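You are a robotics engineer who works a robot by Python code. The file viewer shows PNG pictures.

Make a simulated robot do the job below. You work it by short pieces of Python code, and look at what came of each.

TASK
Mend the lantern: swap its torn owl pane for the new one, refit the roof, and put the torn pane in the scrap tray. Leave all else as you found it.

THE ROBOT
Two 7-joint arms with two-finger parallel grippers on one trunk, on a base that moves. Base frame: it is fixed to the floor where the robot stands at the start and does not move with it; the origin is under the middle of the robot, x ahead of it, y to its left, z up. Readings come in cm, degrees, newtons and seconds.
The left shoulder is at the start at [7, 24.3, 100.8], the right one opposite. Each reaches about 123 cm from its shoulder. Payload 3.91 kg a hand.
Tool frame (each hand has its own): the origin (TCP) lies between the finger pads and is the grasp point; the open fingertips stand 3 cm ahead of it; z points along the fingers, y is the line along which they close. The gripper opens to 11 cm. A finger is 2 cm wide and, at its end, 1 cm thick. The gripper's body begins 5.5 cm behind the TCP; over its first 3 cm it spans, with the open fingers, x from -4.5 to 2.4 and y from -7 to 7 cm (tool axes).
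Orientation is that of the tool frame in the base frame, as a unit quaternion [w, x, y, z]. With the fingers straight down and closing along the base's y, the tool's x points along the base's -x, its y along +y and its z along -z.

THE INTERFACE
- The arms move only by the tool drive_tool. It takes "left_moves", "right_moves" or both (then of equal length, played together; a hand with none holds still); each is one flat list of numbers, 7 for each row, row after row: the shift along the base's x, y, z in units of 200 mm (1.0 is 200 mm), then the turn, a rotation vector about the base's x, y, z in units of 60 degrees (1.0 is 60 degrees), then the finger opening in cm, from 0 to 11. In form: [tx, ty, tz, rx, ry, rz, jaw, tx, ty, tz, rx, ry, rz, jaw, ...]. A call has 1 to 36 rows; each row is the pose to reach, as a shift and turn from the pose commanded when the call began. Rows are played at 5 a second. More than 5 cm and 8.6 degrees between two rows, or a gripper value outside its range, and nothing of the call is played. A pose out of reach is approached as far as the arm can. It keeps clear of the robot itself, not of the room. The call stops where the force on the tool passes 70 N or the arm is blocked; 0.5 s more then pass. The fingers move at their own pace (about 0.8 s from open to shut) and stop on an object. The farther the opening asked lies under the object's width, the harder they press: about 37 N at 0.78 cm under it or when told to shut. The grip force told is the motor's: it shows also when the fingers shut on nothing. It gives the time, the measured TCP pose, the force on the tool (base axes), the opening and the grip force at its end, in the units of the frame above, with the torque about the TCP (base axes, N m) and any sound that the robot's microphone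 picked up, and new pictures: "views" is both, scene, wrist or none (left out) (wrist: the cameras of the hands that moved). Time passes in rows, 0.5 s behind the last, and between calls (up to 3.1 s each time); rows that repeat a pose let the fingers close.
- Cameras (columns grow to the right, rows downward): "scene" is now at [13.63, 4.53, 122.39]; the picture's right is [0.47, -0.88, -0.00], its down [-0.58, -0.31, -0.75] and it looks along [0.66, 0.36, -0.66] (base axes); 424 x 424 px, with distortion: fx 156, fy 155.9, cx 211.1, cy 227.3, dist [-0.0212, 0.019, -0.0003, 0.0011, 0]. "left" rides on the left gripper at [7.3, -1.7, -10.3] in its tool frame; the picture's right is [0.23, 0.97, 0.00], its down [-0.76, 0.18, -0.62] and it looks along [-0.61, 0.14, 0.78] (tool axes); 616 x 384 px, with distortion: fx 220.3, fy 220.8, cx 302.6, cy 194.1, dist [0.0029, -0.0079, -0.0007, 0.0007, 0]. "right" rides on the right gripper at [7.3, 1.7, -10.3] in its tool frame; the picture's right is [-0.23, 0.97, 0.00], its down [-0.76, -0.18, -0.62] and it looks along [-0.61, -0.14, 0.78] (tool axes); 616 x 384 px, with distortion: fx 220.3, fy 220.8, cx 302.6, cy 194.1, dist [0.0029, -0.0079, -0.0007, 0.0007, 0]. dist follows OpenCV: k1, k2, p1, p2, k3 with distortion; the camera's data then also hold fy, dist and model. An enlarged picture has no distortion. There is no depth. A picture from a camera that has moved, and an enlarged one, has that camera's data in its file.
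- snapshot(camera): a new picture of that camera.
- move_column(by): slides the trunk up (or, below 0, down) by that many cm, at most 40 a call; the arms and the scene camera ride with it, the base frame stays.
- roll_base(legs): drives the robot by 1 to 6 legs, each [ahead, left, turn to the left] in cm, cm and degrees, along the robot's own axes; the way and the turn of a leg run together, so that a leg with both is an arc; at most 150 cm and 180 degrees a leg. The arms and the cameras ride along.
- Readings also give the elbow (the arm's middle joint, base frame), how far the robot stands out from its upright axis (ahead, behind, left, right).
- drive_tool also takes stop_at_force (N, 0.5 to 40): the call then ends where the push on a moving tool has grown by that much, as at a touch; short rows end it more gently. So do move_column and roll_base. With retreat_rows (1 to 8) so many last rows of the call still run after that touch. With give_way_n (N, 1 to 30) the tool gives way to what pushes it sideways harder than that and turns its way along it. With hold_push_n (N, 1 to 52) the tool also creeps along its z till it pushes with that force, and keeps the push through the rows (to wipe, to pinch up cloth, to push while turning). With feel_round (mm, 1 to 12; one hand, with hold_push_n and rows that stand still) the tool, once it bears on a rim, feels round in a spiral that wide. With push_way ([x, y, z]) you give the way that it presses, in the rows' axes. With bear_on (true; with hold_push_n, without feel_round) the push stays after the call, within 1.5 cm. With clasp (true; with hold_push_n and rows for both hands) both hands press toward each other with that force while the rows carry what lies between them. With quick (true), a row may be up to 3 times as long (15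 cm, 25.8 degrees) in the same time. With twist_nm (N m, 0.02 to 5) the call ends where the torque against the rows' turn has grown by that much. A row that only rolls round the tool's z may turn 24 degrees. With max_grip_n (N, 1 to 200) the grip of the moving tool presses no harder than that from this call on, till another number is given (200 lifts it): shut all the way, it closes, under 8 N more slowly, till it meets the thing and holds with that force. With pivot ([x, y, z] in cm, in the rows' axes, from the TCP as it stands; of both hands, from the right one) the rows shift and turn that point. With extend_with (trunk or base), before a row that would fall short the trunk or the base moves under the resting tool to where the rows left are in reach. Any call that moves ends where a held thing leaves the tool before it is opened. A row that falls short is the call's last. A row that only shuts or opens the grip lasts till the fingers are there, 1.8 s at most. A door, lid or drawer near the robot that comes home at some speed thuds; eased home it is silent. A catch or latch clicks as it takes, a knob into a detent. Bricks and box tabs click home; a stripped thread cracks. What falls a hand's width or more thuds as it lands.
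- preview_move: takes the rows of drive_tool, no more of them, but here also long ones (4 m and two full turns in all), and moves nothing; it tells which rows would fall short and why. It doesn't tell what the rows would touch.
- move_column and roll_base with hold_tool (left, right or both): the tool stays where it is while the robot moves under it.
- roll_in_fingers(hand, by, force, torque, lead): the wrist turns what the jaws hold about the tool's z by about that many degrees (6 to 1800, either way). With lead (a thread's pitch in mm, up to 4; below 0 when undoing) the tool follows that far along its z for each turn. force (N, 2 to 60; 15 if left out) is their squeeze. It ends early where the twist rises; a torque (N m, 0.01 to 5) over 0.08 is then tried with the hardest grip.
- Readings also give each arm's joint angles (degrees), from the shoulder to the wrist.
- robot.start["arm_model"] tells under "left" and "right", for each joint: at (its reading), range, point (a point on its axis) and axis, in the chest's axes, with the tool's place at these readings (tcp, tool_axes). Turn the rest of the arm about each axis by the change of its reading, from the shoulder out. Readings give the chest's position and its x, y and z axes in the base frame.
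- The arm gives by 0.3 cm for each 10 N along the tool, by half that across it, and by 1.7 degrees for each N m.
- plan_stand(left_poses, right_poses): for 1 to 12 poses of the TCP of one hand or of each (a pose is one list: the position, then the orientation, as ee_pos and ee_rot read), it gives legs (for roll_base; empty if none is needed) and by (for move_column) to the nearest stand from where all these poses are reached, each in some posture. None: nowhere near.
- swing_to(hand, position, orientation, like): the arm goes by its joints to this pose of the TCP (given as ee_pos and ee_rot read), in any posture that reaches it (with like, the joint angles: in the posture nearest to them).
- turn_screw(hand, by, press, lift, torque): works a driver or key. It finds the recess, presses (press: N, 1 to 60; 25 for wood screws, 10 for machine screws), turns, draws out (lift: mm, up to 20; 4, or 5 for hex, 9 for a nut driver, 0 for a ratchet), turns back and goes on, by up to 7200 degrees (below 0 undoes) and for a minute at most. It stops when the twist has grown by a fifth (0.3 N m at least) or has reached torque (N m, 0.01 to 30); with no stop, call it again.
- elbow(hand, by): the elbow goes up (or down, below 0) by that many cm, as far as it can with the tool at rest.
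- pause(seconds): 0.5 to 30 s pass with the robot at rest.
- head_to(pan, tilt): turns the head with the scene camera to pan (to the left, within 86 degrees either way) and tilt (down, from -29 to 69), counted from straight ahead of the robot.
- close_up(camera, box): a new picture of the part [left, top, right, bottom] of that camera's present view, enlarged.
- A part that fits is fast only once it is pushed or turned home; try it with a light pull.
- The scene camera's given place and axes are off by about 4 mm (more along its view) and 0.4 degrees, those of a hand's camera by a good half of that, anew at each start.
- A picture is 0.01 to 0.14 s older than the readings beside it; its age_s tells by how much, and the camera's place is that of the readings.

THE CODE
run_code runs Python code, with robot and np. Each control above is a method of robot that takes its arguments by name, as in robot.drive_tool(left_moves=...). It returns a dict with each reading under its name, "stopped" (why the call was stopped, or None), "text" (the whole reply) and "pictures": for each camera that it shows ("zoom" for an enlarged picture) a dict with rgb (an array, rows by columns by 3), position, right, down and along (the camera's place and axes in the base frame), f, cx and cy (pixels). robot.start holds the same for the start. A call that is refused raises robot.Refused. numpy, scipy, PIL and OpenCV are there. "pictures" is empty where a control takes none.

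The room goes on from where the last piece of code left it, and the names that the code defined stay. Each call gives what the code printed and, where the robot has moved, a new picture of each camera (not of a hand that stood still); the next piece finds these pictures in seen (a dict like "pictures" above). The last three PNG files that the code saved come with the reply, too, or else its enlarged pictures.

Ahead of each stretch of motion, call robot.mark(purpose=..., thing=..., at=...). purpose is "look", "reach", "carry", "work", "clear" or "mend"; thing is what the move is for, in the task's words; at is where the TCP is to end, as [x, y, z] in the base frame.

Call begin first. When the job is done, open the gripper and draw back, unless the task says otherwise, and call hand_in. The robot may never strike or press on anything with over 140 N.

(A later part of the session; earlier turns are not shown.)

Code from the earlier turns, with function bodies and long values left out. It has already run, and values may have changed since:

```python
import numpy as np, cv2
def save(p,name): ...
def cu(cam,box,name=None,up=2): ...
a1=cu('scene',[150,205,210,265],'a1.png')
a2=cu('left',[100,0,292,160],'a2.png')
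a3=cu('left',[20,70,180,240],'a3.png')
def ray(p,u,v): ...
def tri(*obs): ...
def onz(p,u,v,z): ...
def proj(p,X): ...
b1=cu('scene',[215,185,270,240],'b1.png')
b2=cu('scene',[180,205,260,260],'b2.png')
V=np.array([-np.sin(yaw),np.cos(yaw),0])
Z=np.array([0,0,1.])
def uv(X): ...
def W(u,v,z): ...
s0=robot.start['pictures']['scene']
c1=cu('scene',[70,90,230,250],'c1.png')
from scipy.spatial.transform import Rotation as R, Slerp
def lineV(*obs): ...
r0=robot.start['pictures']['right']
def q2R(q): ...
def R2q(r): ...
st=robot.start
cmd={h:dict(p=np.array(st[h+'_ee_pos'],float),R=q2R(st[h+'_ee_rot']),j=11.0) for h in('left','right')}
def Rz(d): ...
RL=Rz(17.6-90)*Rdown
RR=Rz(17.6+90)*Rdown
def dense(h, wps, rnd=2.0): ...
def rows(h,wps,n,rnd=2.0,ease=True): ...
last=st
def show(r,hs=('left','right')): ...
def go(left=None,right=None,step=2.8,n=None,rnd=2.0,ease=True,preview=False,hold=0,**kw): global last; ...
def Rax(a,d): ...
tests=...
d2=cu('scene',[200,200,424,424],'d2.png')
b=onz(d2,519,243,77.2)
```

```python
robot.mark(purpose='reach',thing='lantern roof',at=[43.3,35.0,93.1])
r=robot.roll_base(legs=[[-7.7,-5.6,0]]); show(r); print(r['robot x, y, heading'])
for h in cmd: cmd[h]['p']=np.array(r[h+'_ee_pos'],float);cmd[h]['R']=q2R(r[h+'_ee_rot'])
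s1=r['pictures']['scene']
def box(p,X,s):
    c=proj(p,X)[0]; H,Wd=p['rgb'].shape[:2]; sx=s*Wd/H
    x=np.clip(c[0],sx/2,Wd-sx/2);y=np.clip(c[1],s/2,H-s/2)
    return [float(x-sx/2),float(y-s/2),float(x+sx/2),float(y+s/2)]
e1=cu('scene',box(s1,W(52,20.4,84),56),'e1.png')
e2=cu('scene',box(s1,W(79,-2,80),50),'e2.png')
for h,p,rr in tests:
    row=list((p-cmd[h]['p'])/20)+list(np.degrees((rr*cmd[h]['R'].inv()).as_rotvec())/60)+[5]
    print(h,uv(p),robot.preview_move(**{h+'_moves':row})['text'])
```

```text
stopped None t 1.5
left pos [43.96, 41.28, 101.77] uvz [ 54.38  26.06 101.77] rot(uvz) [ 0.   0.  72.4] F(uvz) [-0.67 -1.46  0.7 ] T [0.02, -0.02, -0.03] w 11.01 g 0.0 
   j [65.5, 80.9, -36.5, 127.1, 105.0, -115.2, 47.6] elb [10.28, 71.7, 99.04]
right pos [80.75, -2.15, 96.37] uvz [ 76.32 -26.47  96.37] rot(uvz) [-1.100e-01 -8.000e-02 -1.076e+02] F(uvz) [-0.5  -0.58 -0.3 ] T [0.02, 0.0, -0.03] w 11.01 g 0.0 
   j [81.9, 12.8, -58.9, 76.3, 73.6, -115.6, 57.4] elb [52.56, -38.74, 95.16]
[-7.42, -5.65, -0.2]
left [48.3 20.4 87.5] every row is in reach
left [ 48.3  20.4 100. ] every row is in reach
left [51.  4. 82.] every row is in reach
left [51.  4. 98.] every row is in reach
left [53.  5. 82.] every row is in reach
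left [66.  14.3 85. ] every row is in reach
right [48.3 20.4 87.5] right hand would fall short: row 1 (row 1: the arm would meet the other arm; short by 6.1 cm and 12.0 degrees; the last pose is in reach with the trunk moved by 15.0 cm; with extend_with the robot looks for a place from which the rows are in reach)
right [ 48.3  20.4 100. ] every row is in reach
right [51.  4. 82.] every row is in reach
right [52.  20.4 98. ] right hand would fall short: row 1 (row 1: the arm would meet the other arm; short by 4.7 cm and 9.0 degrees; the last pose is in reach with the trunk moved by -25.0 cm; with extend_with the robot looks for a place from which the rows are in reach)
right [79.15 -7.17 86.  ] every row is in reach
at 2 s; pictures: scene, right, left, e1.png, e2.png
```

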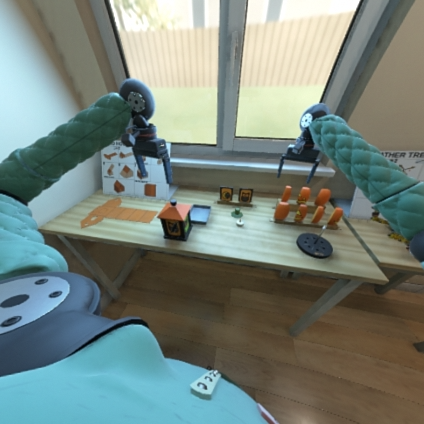

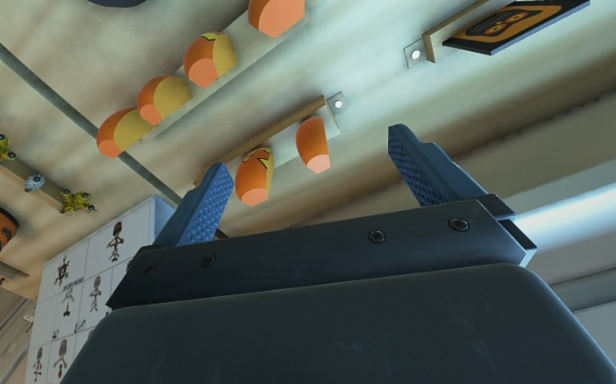

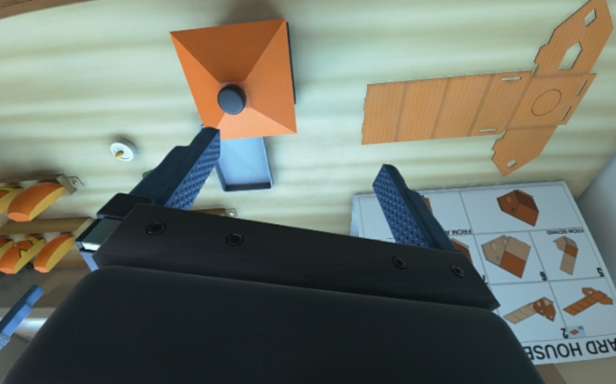

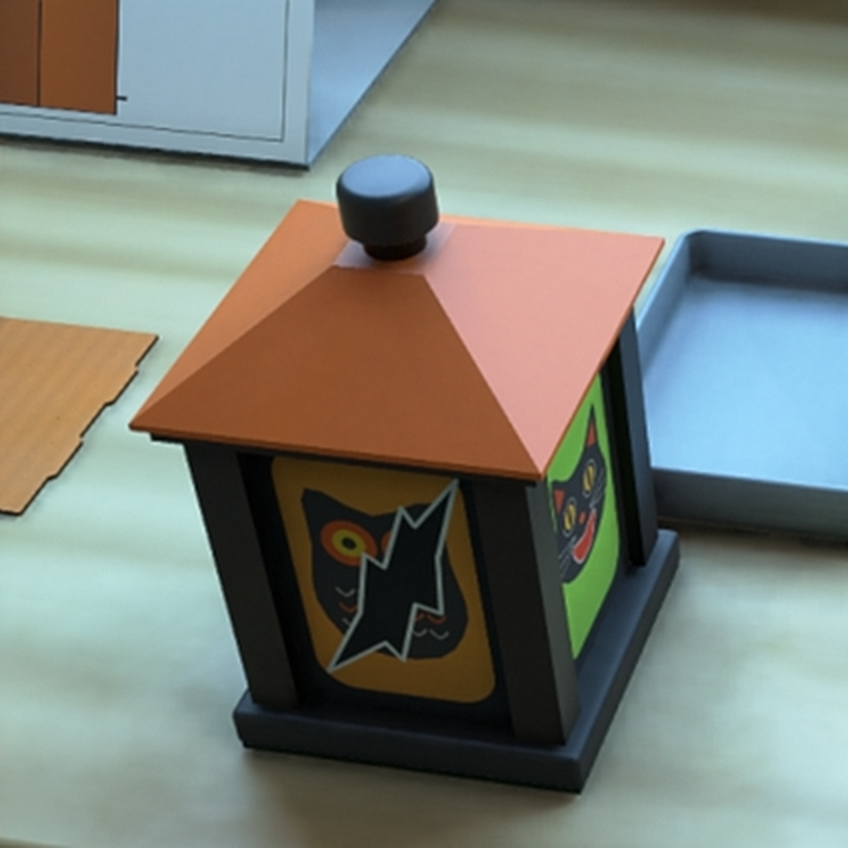

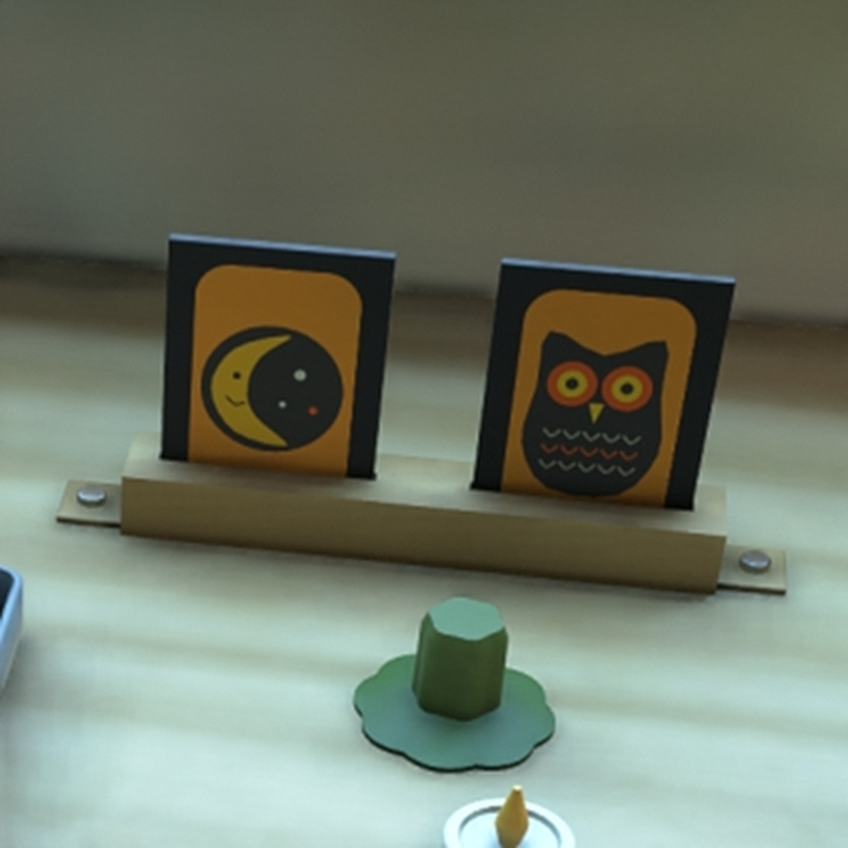

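```python
f1=cu('left',[120,10,344,150],'f1.png')
f2=cu('right',[400,0,616,135],'f2.png')
```

```text
at 2 s; pictures: f1.png, f2.png
```

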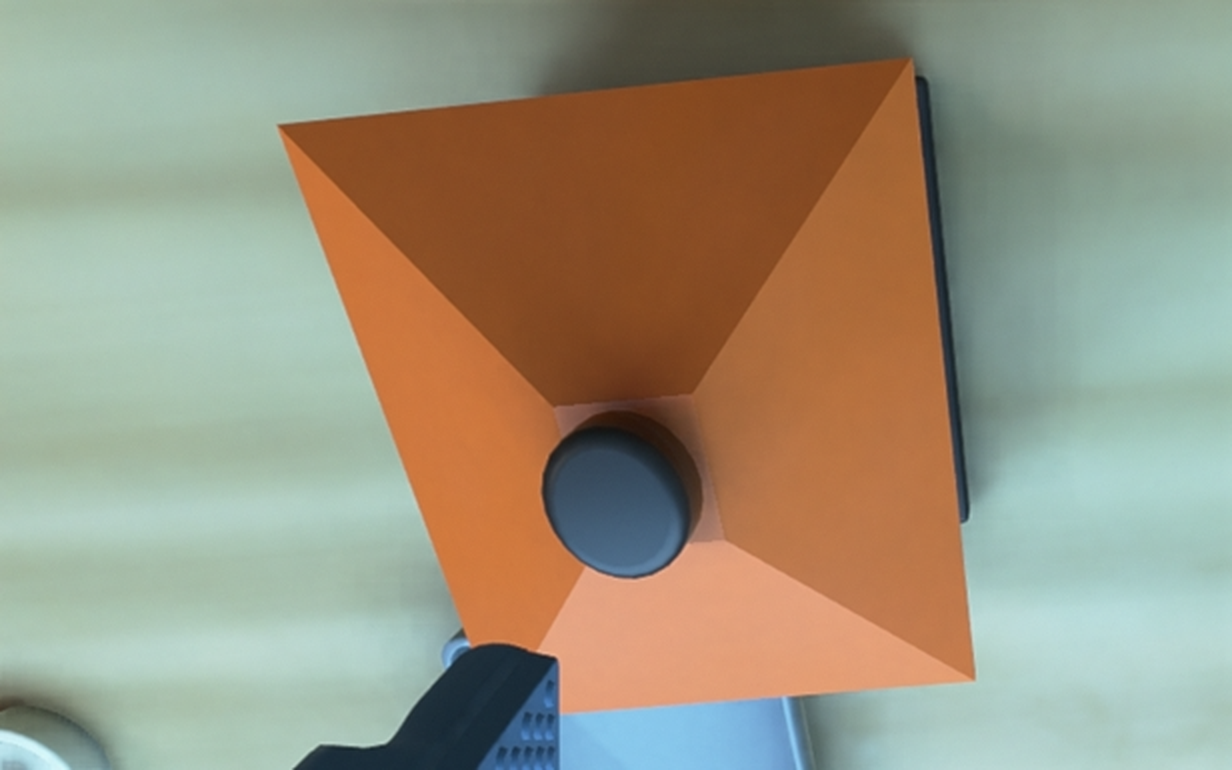

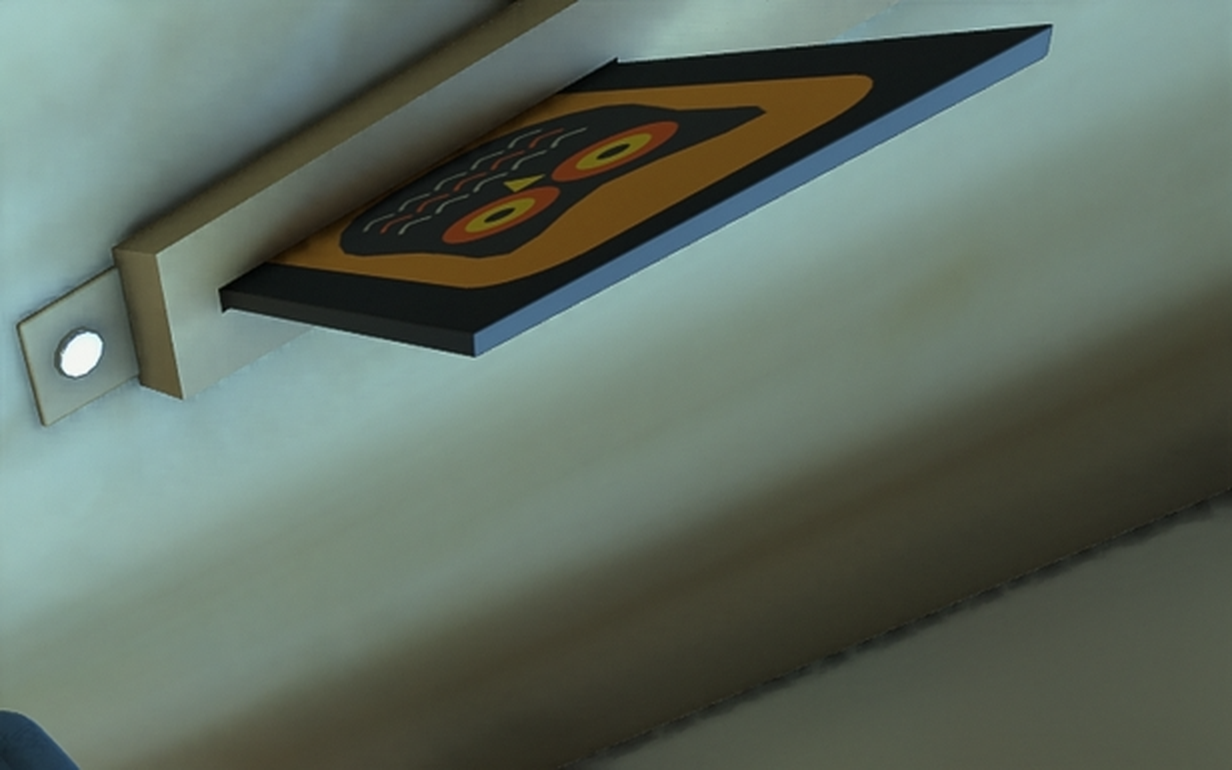

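```python
def T(n,*o):
    X,e=tri(*o);print(n,uv(X),e);return X
T('roof NL',(e1,130,426),(f1,912,58),(a1,43,422))
T('roof NR',(e1,543,475),(f1,278,125),(a1,483,484))
T('roof FL',(e1,300,200),(f1,975,680),(a1,227,152))
T('roof FL LL',(a2,895,213),(f1,975,680))
T('flat NL',(e1,333,266),(f1,693,394));T('flat NR',(e1,426,275),(f1,553,407))
T('knob top',(e1,385,178),(f1,616,502))
T('owl TR',(e2,734,282),(f2,473,334));T('owl TL',(e2,501,264),(f2,1052,25))
T('owl TR',(a3,467,684),(f2,473,334))
T('owl BR',(e2,694,509),(f2,221,290));T('owl BL',(e2,473,488),(f2,616,62))
print([uv(onz(f2,u,v,85.8)) for u,v in[(473,334),(476,356),(1052,25),(1047,54)]])
```

```text
roof NL [46.57 25.37 87.41] [0.15, 0.28, 0.14]
roof NR [46.58 14.82 87.44] [0.14, 0.28, 0.15]
roof FL [57.06 25.34 87.46] [0.13, 0.26, 0.14]
roof FL LL [57.47 25.14 86.95] [0.02, 0.02]
flat NL [50.7  21.25 89.93] [0.21, 0.21]
flat NR [50.71 18.84 89.95] [0.19, 0.19]
knob top [51.84 20.05 91.88] [0.13, 0.13]
owl TR [ 79.4  -10.61  85.47] [0.06, 0.06]
owl TL [79.36 -3.72 85.49] [0.01, 0.01]
owl TR [ 79.41 -10.78  85.8 ] [0.18, 0.18]
owl BR [ 79.31 -10.71  77.72] [0.04, 0.04]
owl BL [79.31 -3.75 77.75] [0.02, 0.02]
[array([ 79.21, -10.86,  85.8 ]), array([ 79.57, -10.84,  85.8 ]), array([79.22, -3.99, 85.8 ]), array([79.57, -3.99, 85.8 ])]
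at 2 s; pictures: none, as the robot has not moved
```

```python
robot.mark(purpose='reach',thing='lantern roof',at=list(W(51.95,20.1,93.2)))
r=go(left=[(W(51.95,20.1,96.5),RL,4.5)],right=[(W(79.5,-7.2,91.0),RR,3.5)],step=2.9)
g1=cu('left',[160,20,460,207],'g1.png')
g2=cu('right',[160,20,460,207],'g2.png')
```

```text
stopped None t 6.6
left pos [43.31, 34.8, 96.57] uvz [51.81 20.08 96.57] rot(uvz) [ 0.2  -0.28  0.22] F(uvz) [-0.07  0.13  0.3 ] T [0.0, 0.02, -0.04] w 4.5 g 0.0 
   j [62.9, 76.4, -38.7, 133.3, 102.2, -112.2, -15.8] elb [14.31, 70.72, 96.61]
right pos [77.96, 17.03, 90.92] uvz [79.46 -7.34 90.92] rot(uvz) [ 0.   0.  -0.1] F(uvz) [-1.22  1.12  0.4 ] T [0.03, 0.04, -0.02] w 3.42 g 0.1 
   j [90.7, 0.6, -79.0, 66.7, 85.9, -99.9, -41.7] elb [53.37, -26.57, 102.31]
  > left joints allow a turn about the tool's z of: [150.0, -190.0]
  > right joints allow a turn about the tool's z of: [220.0, -120.0]
at 7 s; pictures: scene, right, left, g1.png, g2.png
```

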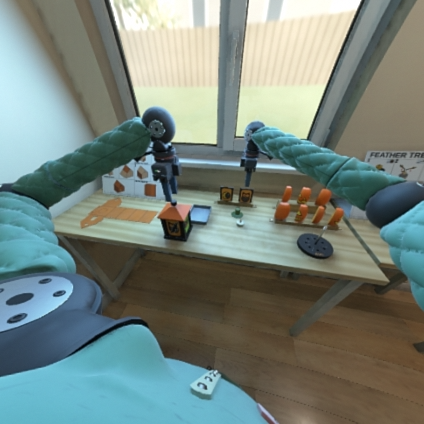

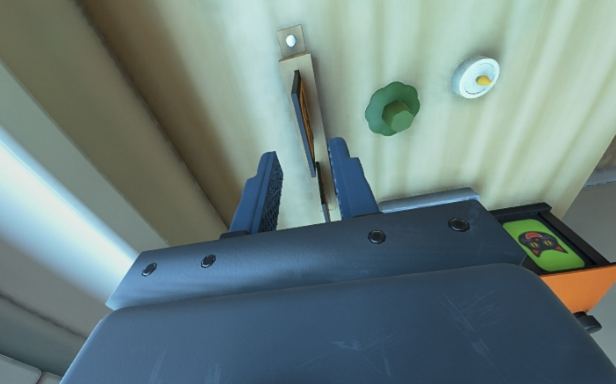

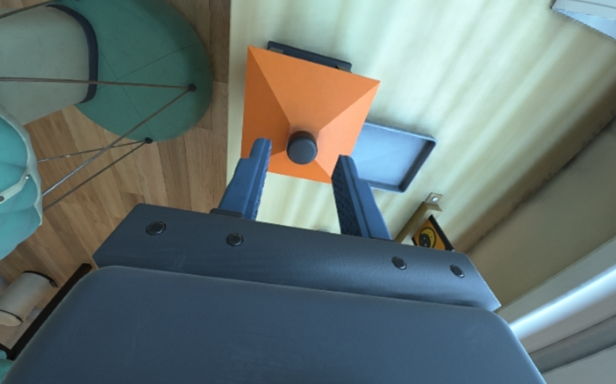

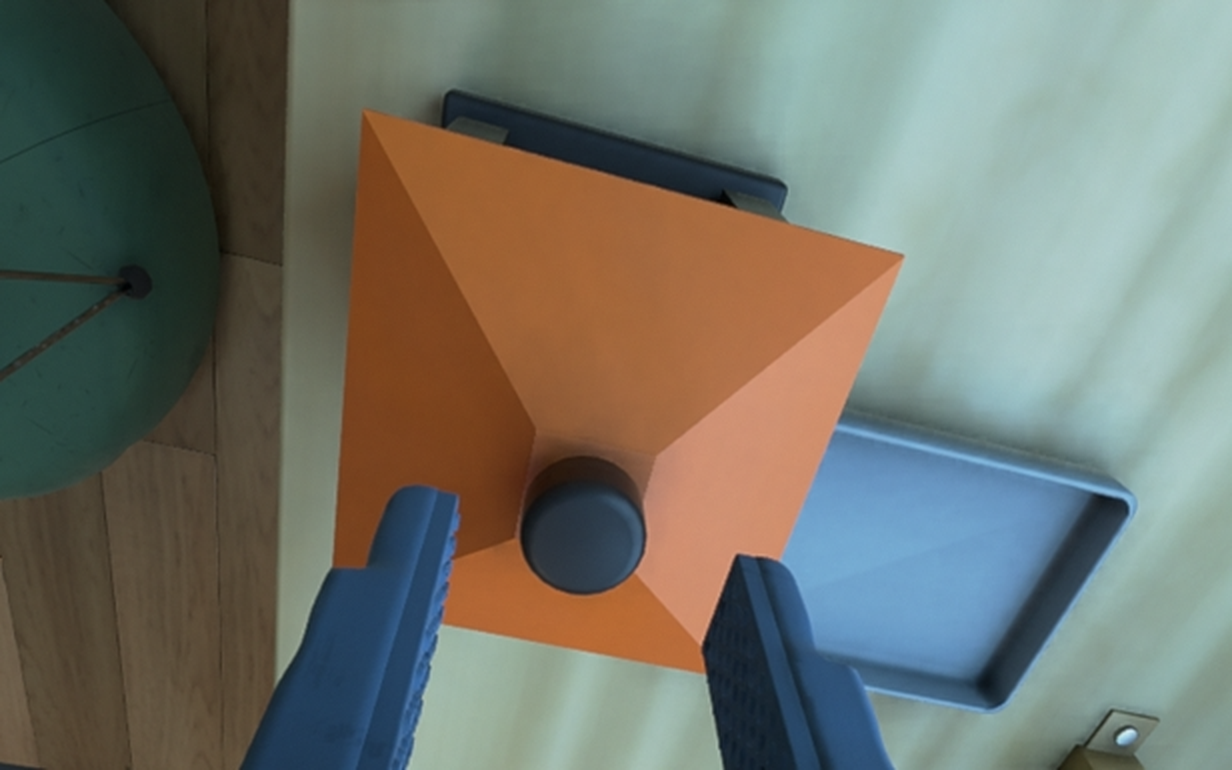

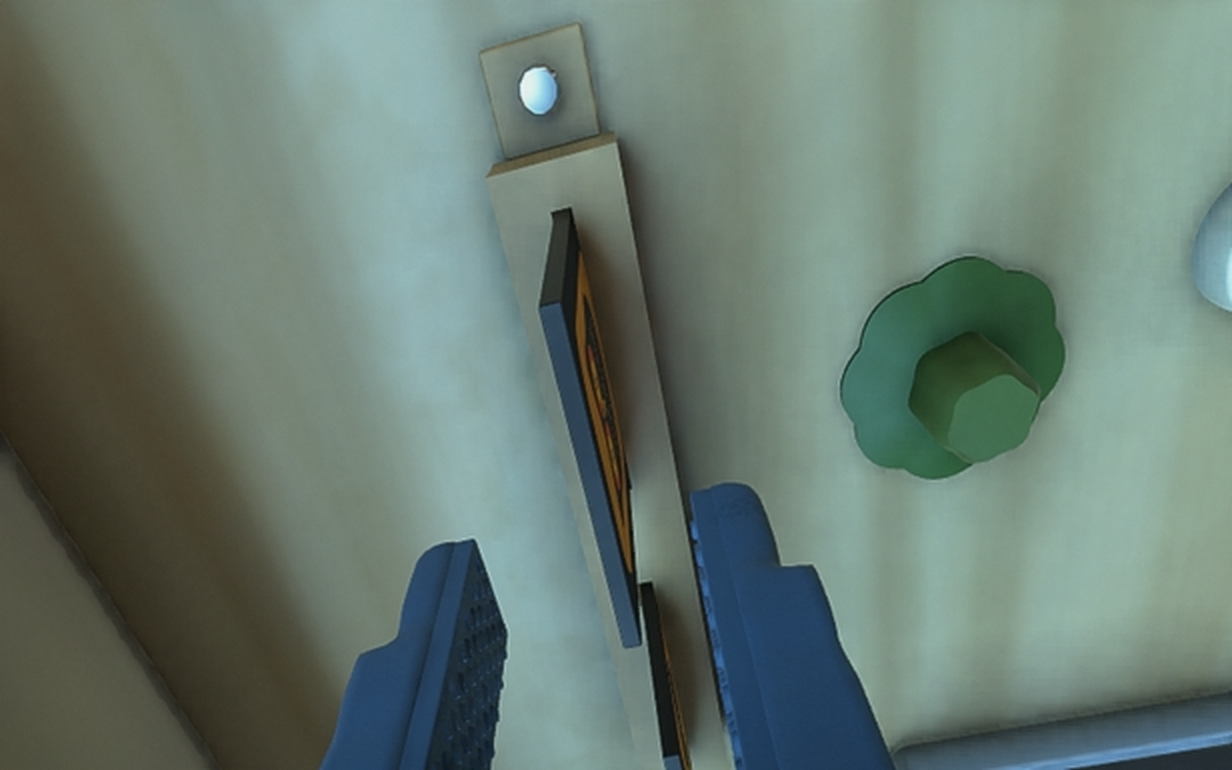

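```python
rg=last
T('roof NL',(g1,363,109),(f1,912,58));T('roof FL',(g1,904,256),(f1,975,680),(a2,895,213))
T('flat NL',(g1,536,430),(f1,693,394));T('flat FL',(g1,655,456),(f1,724,540));T('flat NR',(g1,515,538),(f1,553,407))
T('knob',(g1,584,538),(f1,616,502))
T('owl TR',(g2,560,304),(f2,473,334));T('owl TRb',(g2,539,308),(f2,476,356));T('owl TL',(g2,641,645),(f2,1052,25));T('owl TLb',(g2,624,648),(f2,1047,54))
T('tab',(g2,580,23),(f2,17,324));T('tab',(g2,480,52),(f2,44,427));T('rack',(g2,616,141),(f2,157,253));T('rack',(g2,487,177),(f2,183,400))
T('tray FL',(g1,1131,497),(a2,851,712))
def tool(r,h,x): return np.array(r[h+'_ee_pos'])+q2R(r[h+'_ee_rot']).apply(x)
for h,p in(('left',g1),('right',g2)):
    w=rg[h+'_width']/2
    print(h,proj(p,tool(rg,h,[[1,-w,3],[-1,-w,3],[1,w,3],[-1,w,3]])).round(0))
```

```text
roof NL [46.78 25.06 87.57] [0.1, 0.1]
roof FL [57.47 25.06 86.9 ] [0.14, 0.06, 0.09]
flat NL [50.78 21.15 90.47] [0.07, 0.07]
flat FL [53.06 21.19 90.58] [0.04, 0.04]
flat NR [50.83 18.73 90.18] [0.05, 0.05]
knob [51.99 19.89 91.85] [0.06, 0.06]
owl TR [ 78.96 -10.99  86.19] [0.12, 0.12]
owl TRb [ 79.3  -11.    86.24] [0.1, 0.1]
owl TL [78.89 -4.5  86.48] [0.09, 0.09]
owl TLb [79.24 -4.47 86.45] [0.08, 0.08]
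tab [ 77.92 -14.21  76.66] [0.12, 0.12]
tab [ 80.21 -14.22  76.74] [0.13, 0.13]
rack [ 77.59 -12.1   78.76] [0.09, 0.09]
rack [ 80.51 -12.11  78.74] [0.13, 0.13]
tray FL [73.37 17.95 75.63] [0.02, 0.02]
left [[448. 487.]
 [432. 595.]
 [723. 546.]
 [686. 645.]]
right [[462. 527.]
 [496. 627.]
 [667. 482.]
 [687. 589.]]
at 7 s; pictures: none, as the robot has not moved
```

```python
from scipy.optimize import least_squares
def tag(p,cam,r,stand):
    p['cam']=cam;p['stand']=stand
    p['Rt']=R.identity() if cam=='scene' else q2R(r[cam+'_ee_rot'])
    p['pt']=np.array(p['position']) if cam=='scene' else np.array(r[cam+'_ee_pos'])
    p['key']=(cam,r['time'])
r1={'time':1.5,'left_ee_pos':[43.96,41.28,101.77],'left_ee_rot':[0,0,1,0],'right_ee_pos':[80.75,-2.15,96.37],'right_ee_rot':[0,0,1,0]}
for p in(a1,b1,b2):tag(p,'scene',st,0)
for p in(a2,a3):tag(p,'left',st,0)
for p in(e1,e2):tag(p,'scene',r1,1)
tag(f1,'left',r1,1);tag(f2,'right',r1,1);tag(g1,'left',rg,1);tag(g2,'right',rg,1)
OBS=dict(
roofNL=[(a1,43,422),(e1,130,426),(f1,912,58),(g1,363,109)],
roofNR=[(a1,483,484),(e1,543,475),(f1,278,125)],
roofFL=[(a1,227,152),(e1,300,200),(a2,895,213),(f1,975,680),(g1,904,256)],
roofFR=[(a1,610,197),(e1,664,238),(a2,370,265)],
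flatNL=[(a1,261,248),(e1,333,266),(f1,693,394),(g1,536,430)],
flatNR=[(a1,358,259),(e1,426,275),(f1,553,407),(g1,515,538)],
flatFL=[(f1,724,540),(g1,655,456)],
knob=[(e1,385,178),(a1,316,156),(f1,616,502),(g1,584,538)],
owlTR=[(b1,711,211),(e2,734,282),(a3,467,684),(f2,473,334),(g2,560,304)],
owlTL=[(b1,474,191),(e2,501,264),(f2,1052,25),(g2,641,645)],
owlTRb=[(g2,539,308),(f2,476,356)],owlTLb=[(g2,624,648),(f2,1047,54)],
tabR=[(b1,753,510),(e2,786,591),(a3,560,516),(f2,19,324),(g2,580,25)],
rackR=[(b1,695,457),(e2,726,536),(a3,568,532),(f2,157,253),(g2,616,141)],
tabL=[(b1,23,431),(e2,57,519),(g1,1112,710)],
stem=[(b1,443,553),(e2,467,618),(a3,598,367),(g2,993,418)],
flame=[(b1,503,742),(a3,385,153),(e2,517,787)])
TOBS=[(g1,(459+740)/2,(495+556)/2,4.5),(g2,(474+691)/2,(540+493)/2,3.42)]
SAMEZ=[('roofNL','roofNR'),('roofNL','roofFL'),('roofNL','roofFR'),('owlTR','owlTL'),('tabL','tabR'),('flatNL','flatFL'),('owlTRb','owlTR'),('owlTLb','owlTL')]
CAL={c:np.zeros(6) for c in('scene','left','right')};OD=np.zeros(3);PN={}
def fix(p,cal=None,od=None,pn=None):
    cal=CAL if cal is None else cal;od=OD if od is None else od;pn=PN if pn is None else pn
    c=cal[p['cam']];n=pn.get(p['key'],np.zeros(6))
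    dR=R.from_rotvec(np.radians(p['Rt'].apply(c[3:])+n[3:]));pos=np.array(p['position'])+p['Rt'].apply(c[:3])+n[:3]
    if p['stand']==0:
        dR=Rz(od[2])*dR;pos=Rz(od[2]).apply(pos)+[od[0],od[1],0]
    q=dict(p);q['position']=pos
    M=dR.as_matrix()
    for k in('right','down','along'):q[k]=M@p[k]
    return q
def BA():
    global CAL,OD,PN,PT
    names=list(OBS);keys=sorted({p['key'] for o in OBS.values() for p,_,_ in o})
    x0=np.r_[np.zeros(21+6*len(keys)),np.concatenate([tri(*OBS[n])[0] for n in names])]
    def un(x):
        return dict(scene=x[:6],left=x[6:12],right=x[12:18]),x[18:21],{k:x[21+6*i:27+6*i] for i,k in enumerate(keys)},dict(zip(names,x[21+6*len(keys):].reshape(-1,3)))
    def res(x):
        cal,od,pn,P=un(x);out=[];cache={}
        def F(p):
            if id(p) not in cache: cache[id(p)]=fix(p,cal,od,pn)
            return cache[id(p)]
        for n in names:
            for p,u,v in OBS[n]: out+=list((proj(F(p),P[n])[0]-[u,v])/2.0)
        for p,u,v,w in TOBS:
            q=fix(p,cal,od,{});out+=list((proj(q,p['pt']+p['Rt'].apply([[1,-w/2,3],[1,w/2,3]])).mean(0)-[u,v])/[2.5,6])
        for a,b in SAMEZ: out.append((P[a][2]-P[b][2])/0.03)
        out+=list(cal['scene']/[.4,.4,.4,.4,.4,.4])+list(cal['left']/.22)+list(cal['right']/.22)+list(od/.2)
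        for k in keys: out+=list(pn[k]/[.04,.04,.04,.08,.08,.08])
        return np.array(out)
    s=least_squares(res,x0,loss='soft_l1',f_scale=2);CAL,OD,PN,PT=un(s.x)
    print('rms',np.sqrt(np.mean(s.fun**2)).round(2),{k:v.round(2) for k,v in CAL.items()},OD.round(2))
    for n in names: print(n,uv(PT[n]),[int(round(np.linalg.norm(proj(fix(p),PT[n])[0]-[u,v]))) for p,u,v in OBS[n]])
BA()
```

```text
rms 0.41 {'scene': array([ 0.12, -0.3 , -0.29,  0.06, -0.2 , -0.08]), 'left': array([ 0.04, -0.21,  0.  , -0.07,  0.17,  0.22]), 'right': array([ 0.16, -0.21,  0.1 , -0.  , -0.05,  0.16])} [-0.04 -0.13  0.06]
roofNL [46.58 25.03 87.31] [0, 0, 1, 1]
roofNR [46.55 14.46 87.32] [1, 0, 1]
roofFL [57.13 25.02 87.31] [1, 1, 1, 1, 1]
roofFR [57.12 14.49 87.32] [1, 0, 2]
flatNL [50.66 20.93 89.82] [1, 1, 1, 1]
flatNR [50.67 18.54 89.82] [1, 0, 1, 1]
flatFL [53.05 20.91 89.82] [1, 1]
knob [51.84 19.77 91.71] [2, 3, 3, 3]
owlTR [ 79.12 -10.99  85.7 ] [2, 1, 1, 2, 1]
owlTL [79.12 -4.13 85.7 ] [1, 1, 0, 1]
owlTRb [ 79.46 -10.99  85.7 ] [1, 1]
owlTLb [79.48 -4.12 85.7 ] [1, 0]
tabR [ 78.06 -14.24  75.96] [0, 0, 0, 1, 1]
rackR [ 77.73 -12.07  77.94] [1, 1, 1, 1, 2]
tabL [78.03  9.03 75.95] [1, 1, 1]
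stem [69.81 -4.38 79.21] [1, 0, 1, 0]
flame [62.04 -6.16 79.26] [0, 1, 1]
at 7 s; pictures: none, as the robot has not moved
```

```python
robot.mark(purpose='reach',thing='lantern roof',at=list(W(51.85,19.75,93.15)))
r=go(left=[(W(51.92,19.75,93.1),RL,3.6)],n=5,views='none')
```

```text
stopped None t 8.1
left pos [43.5, 34.45, 93.11] uvz [51.88 19.68 93.11] rot(uvz) [0.   0.   0.22] F(uvz) [-0.4  -0.61  0.1 ] T [-0.01, 0.01, 0.02] w 3.68 g 0.1 
   j [59.6, 77.3, -40.0, 134.4, 99.2, -108.8, -16.5] elb [13.33, 70.83, 96.04]
  > left joints allow a turn about the tool's z of: [150.0, -190.0]
at 8 s; pictures: scene, left
```

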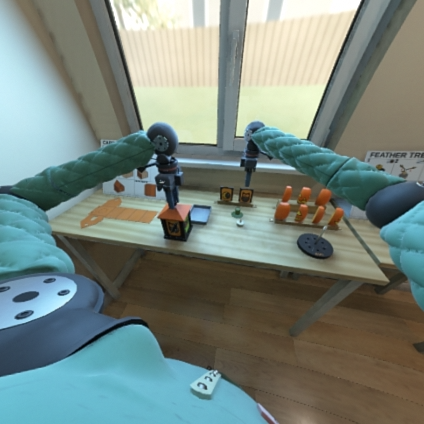

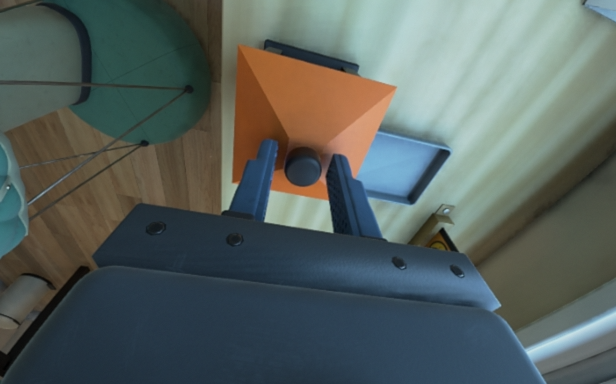

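```python
def shot(cam,b,name=None):
    p=cu(cam,b,name);tag(p,cam,last,1);return p
def grip(h,j,n=1,**kw):
    global last
    r=robot.drive_tool(**{h+'_moves':[0,0,0,0,0,0,j]*n},**kw);last=r;cmd[h]['j']=j;show(r,(h,));return r
r=grip('left',0,max_grip_n=22)
h0=shot('left',[160,20,460,207],'h0.png')
robot.mark(purpose='carry',thing='lantern roof',at=list(W(51,3.5,82.5)))
r=go(left=[(cmd['left']['p']+2.0*Z,None,None)],n=5,stop_at_force=8)
h1=shot('left',[160,20,460,207],'h1.png')
LB=box(s1,W(52,20,85),58)
h2=shot('scene',LB,'h2.png')
```

```text
stopped None t 9.3
left pos [43.47, 34.43, 93.06] uvz [51.85 19.67 93.06] rot(uvz) [0.   0.   0.22] F(uvz) [ 2.15  2.15 -0.2 ] T [-0.06, 0.16, -0.01] w 2.25 g 21.7 
   j [59.5, 77.4, -40.0, 134.5, 99.1, -108.8, -16.5] elb [13.33, 70.83, 96.04]
  > left joints allow a turn about the tool's z of: [150.0, -190.0]
stopped None t 10.6
left pos [43.38, 34.42, 95.16] uvz [51.76 19.69 95.16] rot(uvz) [-0.05 -0.32  0.22] F(uvz) [ 0.66  0.1  -0.9 ] T [-0.02, 0.02, 0.0] w 2.25 g 21.6 
   j [61.4, 76.5, -39.0, 133.9, 100.8, -110.8, -15.8] elb [13.81, 70.98, 96.29]
  > left joints allow a turn about the tool's z of: [150.0, -190.0]
  > heard: pop
at 11 s; pictures: scene, left, h0.png, h1.png, h2.png
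```

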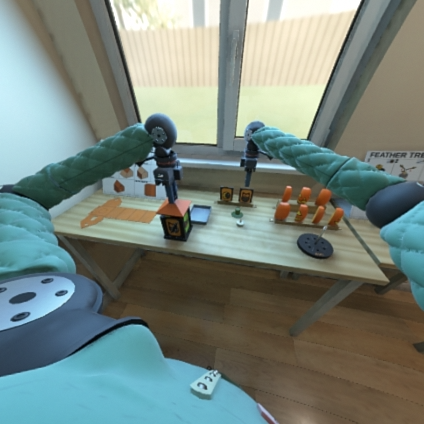

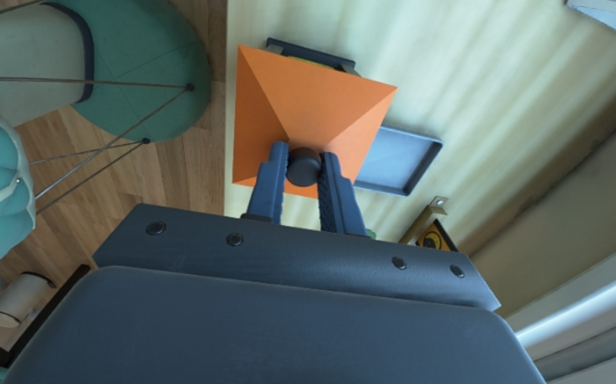

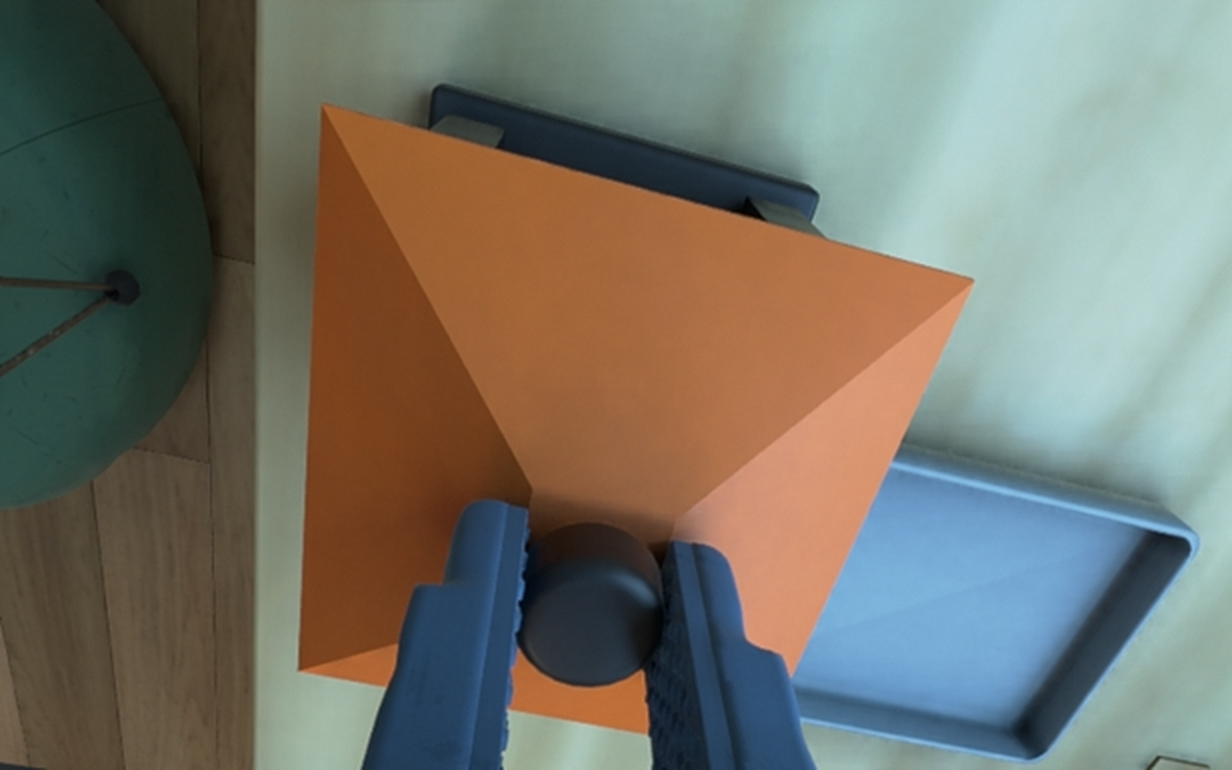

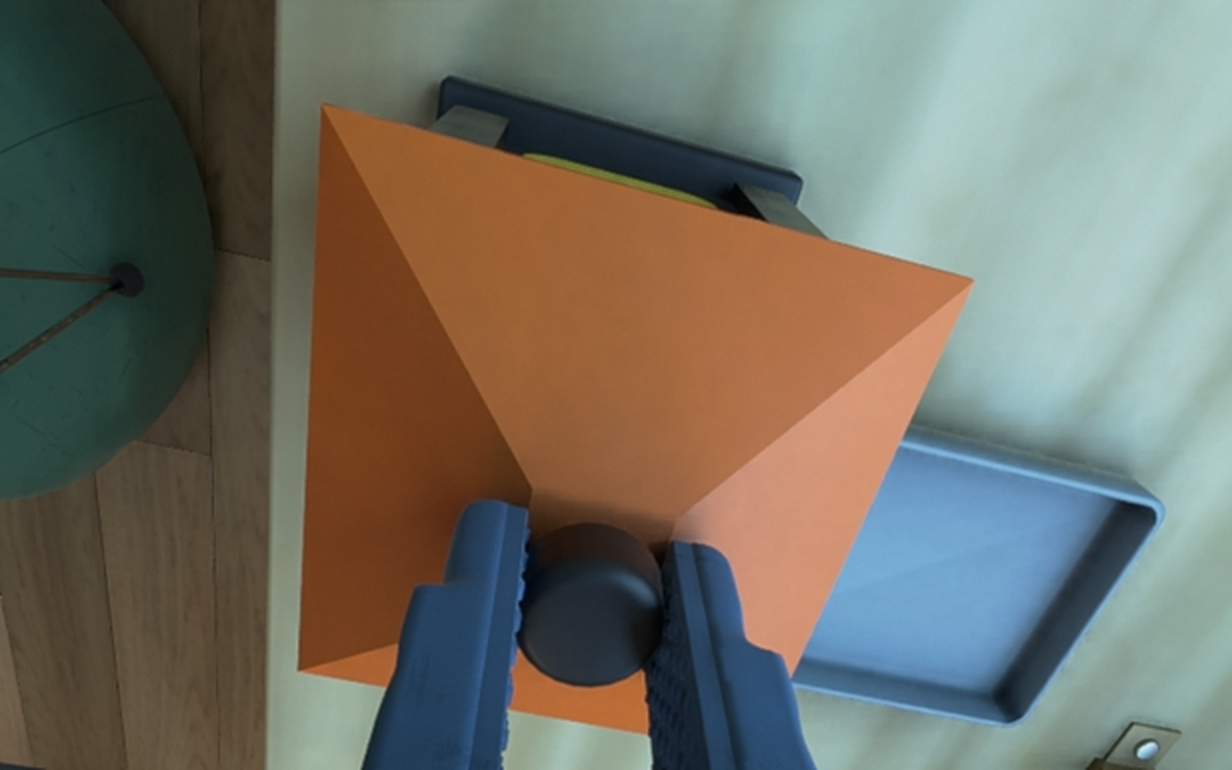

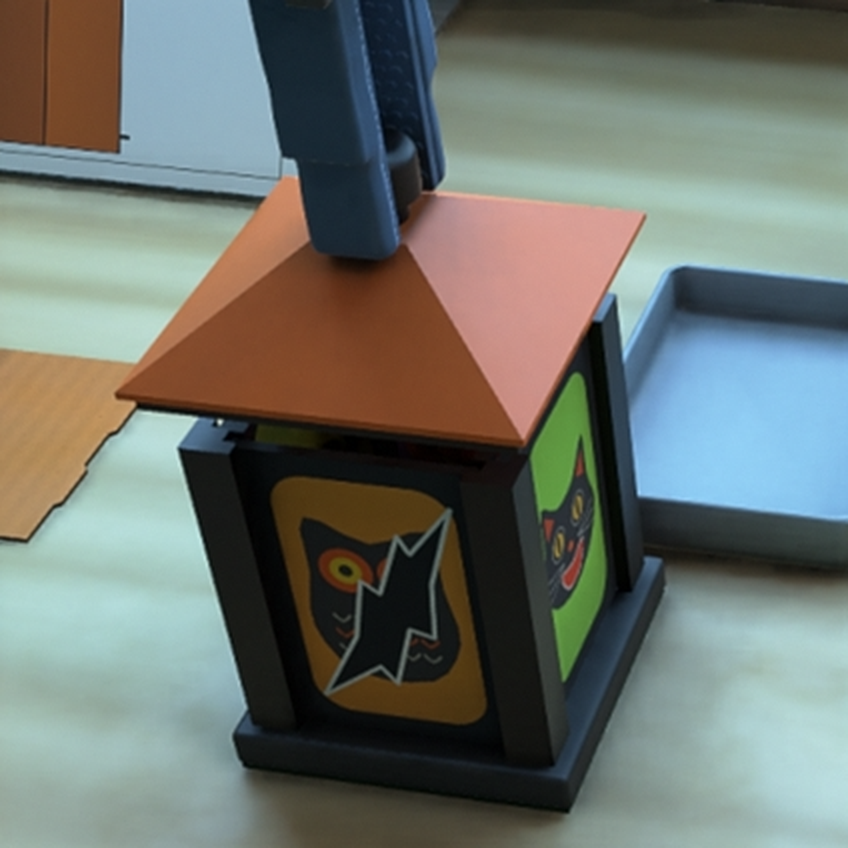

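```python
roofgripL=dict(p=np.array([43.47,34.43,93.06]))
r=go(left=[(W(51.9,19.75,97.2),None,None),(W(51.5,3.5,96.5),None,None),(W(51.5,3.5,84.6),None,None)],rnd=3,step=2.4)
r=go(left=[(W(51.5,3.5,81.6),None,None)],n=12,ease=False,stop_at_force=3)
i1=shot('scene',box(s1,W(52,20,83),45),'i1.png')
i2=shot('scene',box(s1,W(51.5,3.5,79),55),'i2.png')
```

```text
stopped None t 13.7
left pos [48.0, 18.71, 84.7] uvz [51.41  3.32 84.7 ] rot(uvz) [-0.02 -0.16  0.22] F(uvz) [-0.77  0.56 -0.9 ] T [0.0, -0.01, 0.01] w 2.25 g 21.8 
   j [79.6, 61.0, -73.1, 133.9, 91.0, -99.2, -0.1] elb [28.22, 64.0, 96.23]
  > left joints allow a turn about the tool's z of: [170.0, -170.0]
stopped stopped in row 11 (left hand): the force on the tool changed by as much as was asked; the commanded pose now lies on the row's line, as far along as the tool got t 16.4
left pos [47.94, 18.65, 82.17] uvz [51.34  3.28 82.17] rot(uvz) [-0.02 -0.16  0.22] F(uvz) [ 0.09  0.29 -0.6 ] T [0.0, -0.02, 0.0] w 2.25 g 21.5 
   j [77.6, 61.1, -74.0, 134.1, 88.4, -97.8, -0.3] elb [28.43, 63.96, 94.98]
  > left joints allow a turn about the tool's z of: [170.0, -170.0]
  > stopped in row 11 (left hand): the force on the tool changed by as much as was asked; the commanded pose now lies on the row's line, as far along as the tool got
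at 16 s; pictures: scene, left, i1.png, i2.png
```

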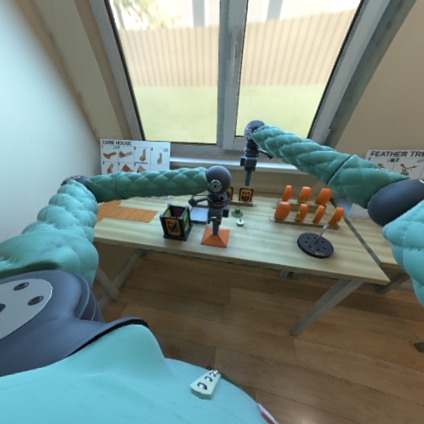

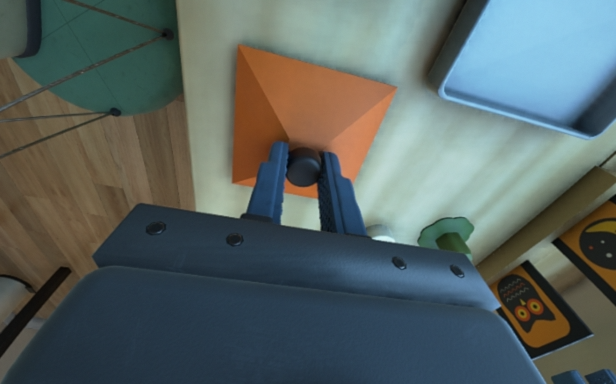

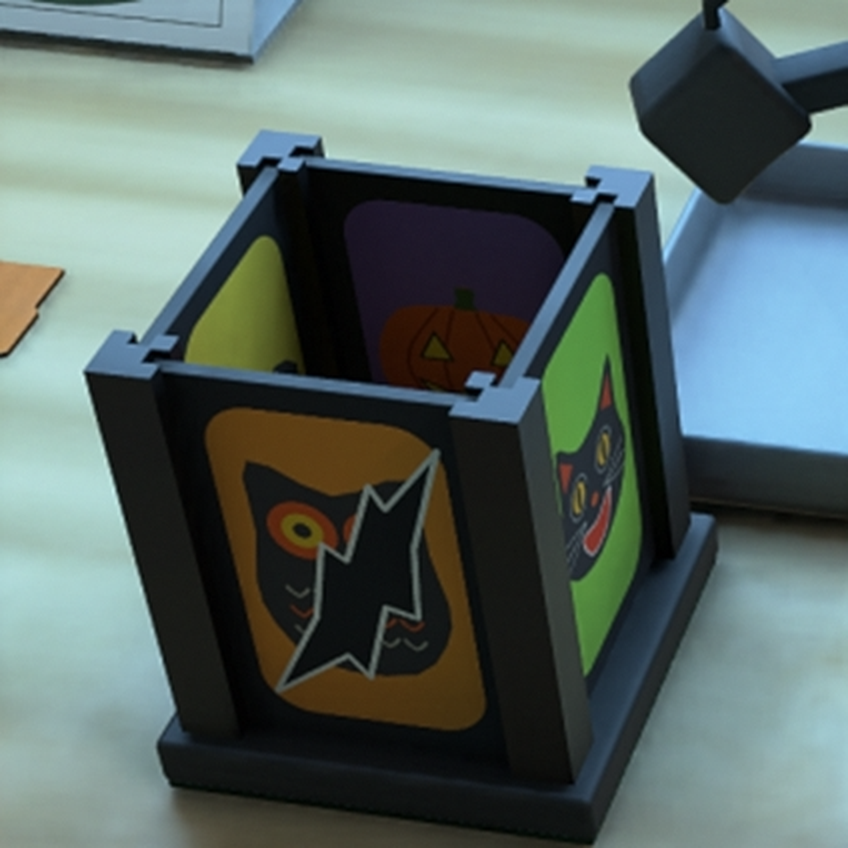

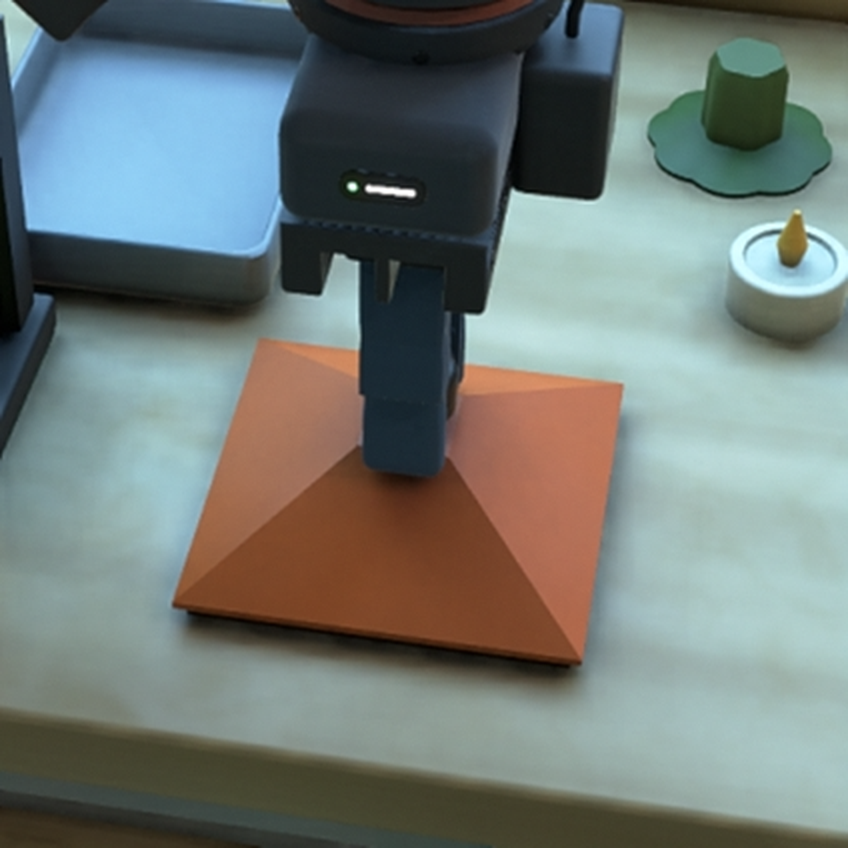

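```python
roofset=dict(p=np.array(last['left_ee_pos']))
q=fix(i1)
for z in(86.6,86.8,87.0,87.2):
    C=np.array([uv(onz(q,u,v,z)) for u,v in[(86,371),(519,422),(655,174),(261,130)]]);print(z,C[:,:2].tolist(),C.mean(0))
for z in(86.5,86.7,86.9):
    print(z,[uv(onz(q,u,v,z)).tolist() for u,v in[(165,367),(450,398),(310,383)]])
print('base',[uv(onz(q,u,v,75.8)).tolist() for u,v in[(169,787),(593,843)]],[uv(onz(fix(e1),u,v,75.8)).tolist() for u,v in[(243,747),(581,792)]])
q=fix(i2);C=np.array([uv(onz(q,u,v,76.42)) for u,v in[(173,603),(582,659),(623,384),(260,338)]]);print(C,C.mean(0))
```

```text
86.6 [[48.01, 24.61], [48.01, 15.56], [56.97, 15.47], [57.08, 24.62]] [52.5175 20.065  86.6   ]
86.8 [[47.76, 24.45], [47.77, 15.45], [56.69, 15.36], [56.79, 24.46]] [52.2525 19.93   86.8   ]
87.0 [[47.52, 24.3], [47.53, 15.35], [56.39, 15.25], [56.49, 24.31]] [51.9825 19.8025 87.    ]
87.2 [[47.28, 24.14], [47.29, 15.23], [56.1, 15.15], [56.2, 24.15]] [51.7175 19.6675 87.2   ]
86.5 [[48.54, 23.19, 86.5], [48.62, 17.2, 86.5], [48.58, 20.12, 86.5]]
86.7 [[48.3, 23.04, 86.7], [48.37, 17.09, 86.7], [48.33, 19.99, 86.7]]
86.9 [[48.06, 22.89, 86.9], [48.13, 16.97, 86.9], [48.09, 19.86, 86.9]]
base [[47.0, 24.71, 75.8], [47.08, 14.94, 75.8]] [[47.05, 24.72, 75.8], [47.12, 14.95, 75.8]]
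[[46.28  8.78 76.42]
 [46.31 -1.77 76.42]
 [56.83 -1.78 76.42]
 [56.89  8.76 76.42]] [51.5775  3.4975 76.42  ]
at 16 s; pictures: none, as the robot has not moved
```

```python
robot.mark(purpose='clear',thing='lantern roof',at=list(cmd['left']['p']))
r=grip('left',3.6)
robot.mark(purpose='reach',thing='torn owl pane',at=list(W(48.2,19.8,87.8)))
r=go(left=[(cmd['left']['p']+4*Z,None,None),(W(49.8,10.0,92.8),RL,3.2),(W(48.25,19.8,92.0),RL,3.0)],rnd=2.5,step=2.2)
j1=shot('left',[160,20,460,207],'j1.png')
j2=shot('scene',box(s1,W(51.5,3.5,79),55),'j2.png')
```

```text
stopped None t 16.9
left pos [47.96, 18.89, 82.32] uvz [51.43  3.5  82.32] rot(uvz) [-0.02 -0.16  0.22] F(uvz) [ 0.42 -0.34  0.  ] T [-0.03, 0.0, 0.01] w 3.68 g 0.0 
   j [77.6, 61.2, -74.0, 134.0, 88.5, -97.8, -0.4] elb [28.26, 64.32, 95.34]
  > left joints allow a turn about the tool's z of: [170.0, -170.0]
stopped None t 19.5
left pos [40.04, 33.7, 91.95] uvz [48.36 20.02 91.95] rot(uvz) [ 0.12  0.23 -0.35] F(uvz) [ 0.03 -0.22 -1.1 ] T [0.0, -0.02, 0.02] w 3.05 g 0.1 
   j [80.9, 83.0, -64.1, 138.7, 101.7, -102.0, -16.1] elb [9.21, 71.87, 100.52]
  > left joints allow a turn about the tool's z of: [150.0, -190.0]
at 20 s; pictures: scene, left, j1.png, j2.png
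```

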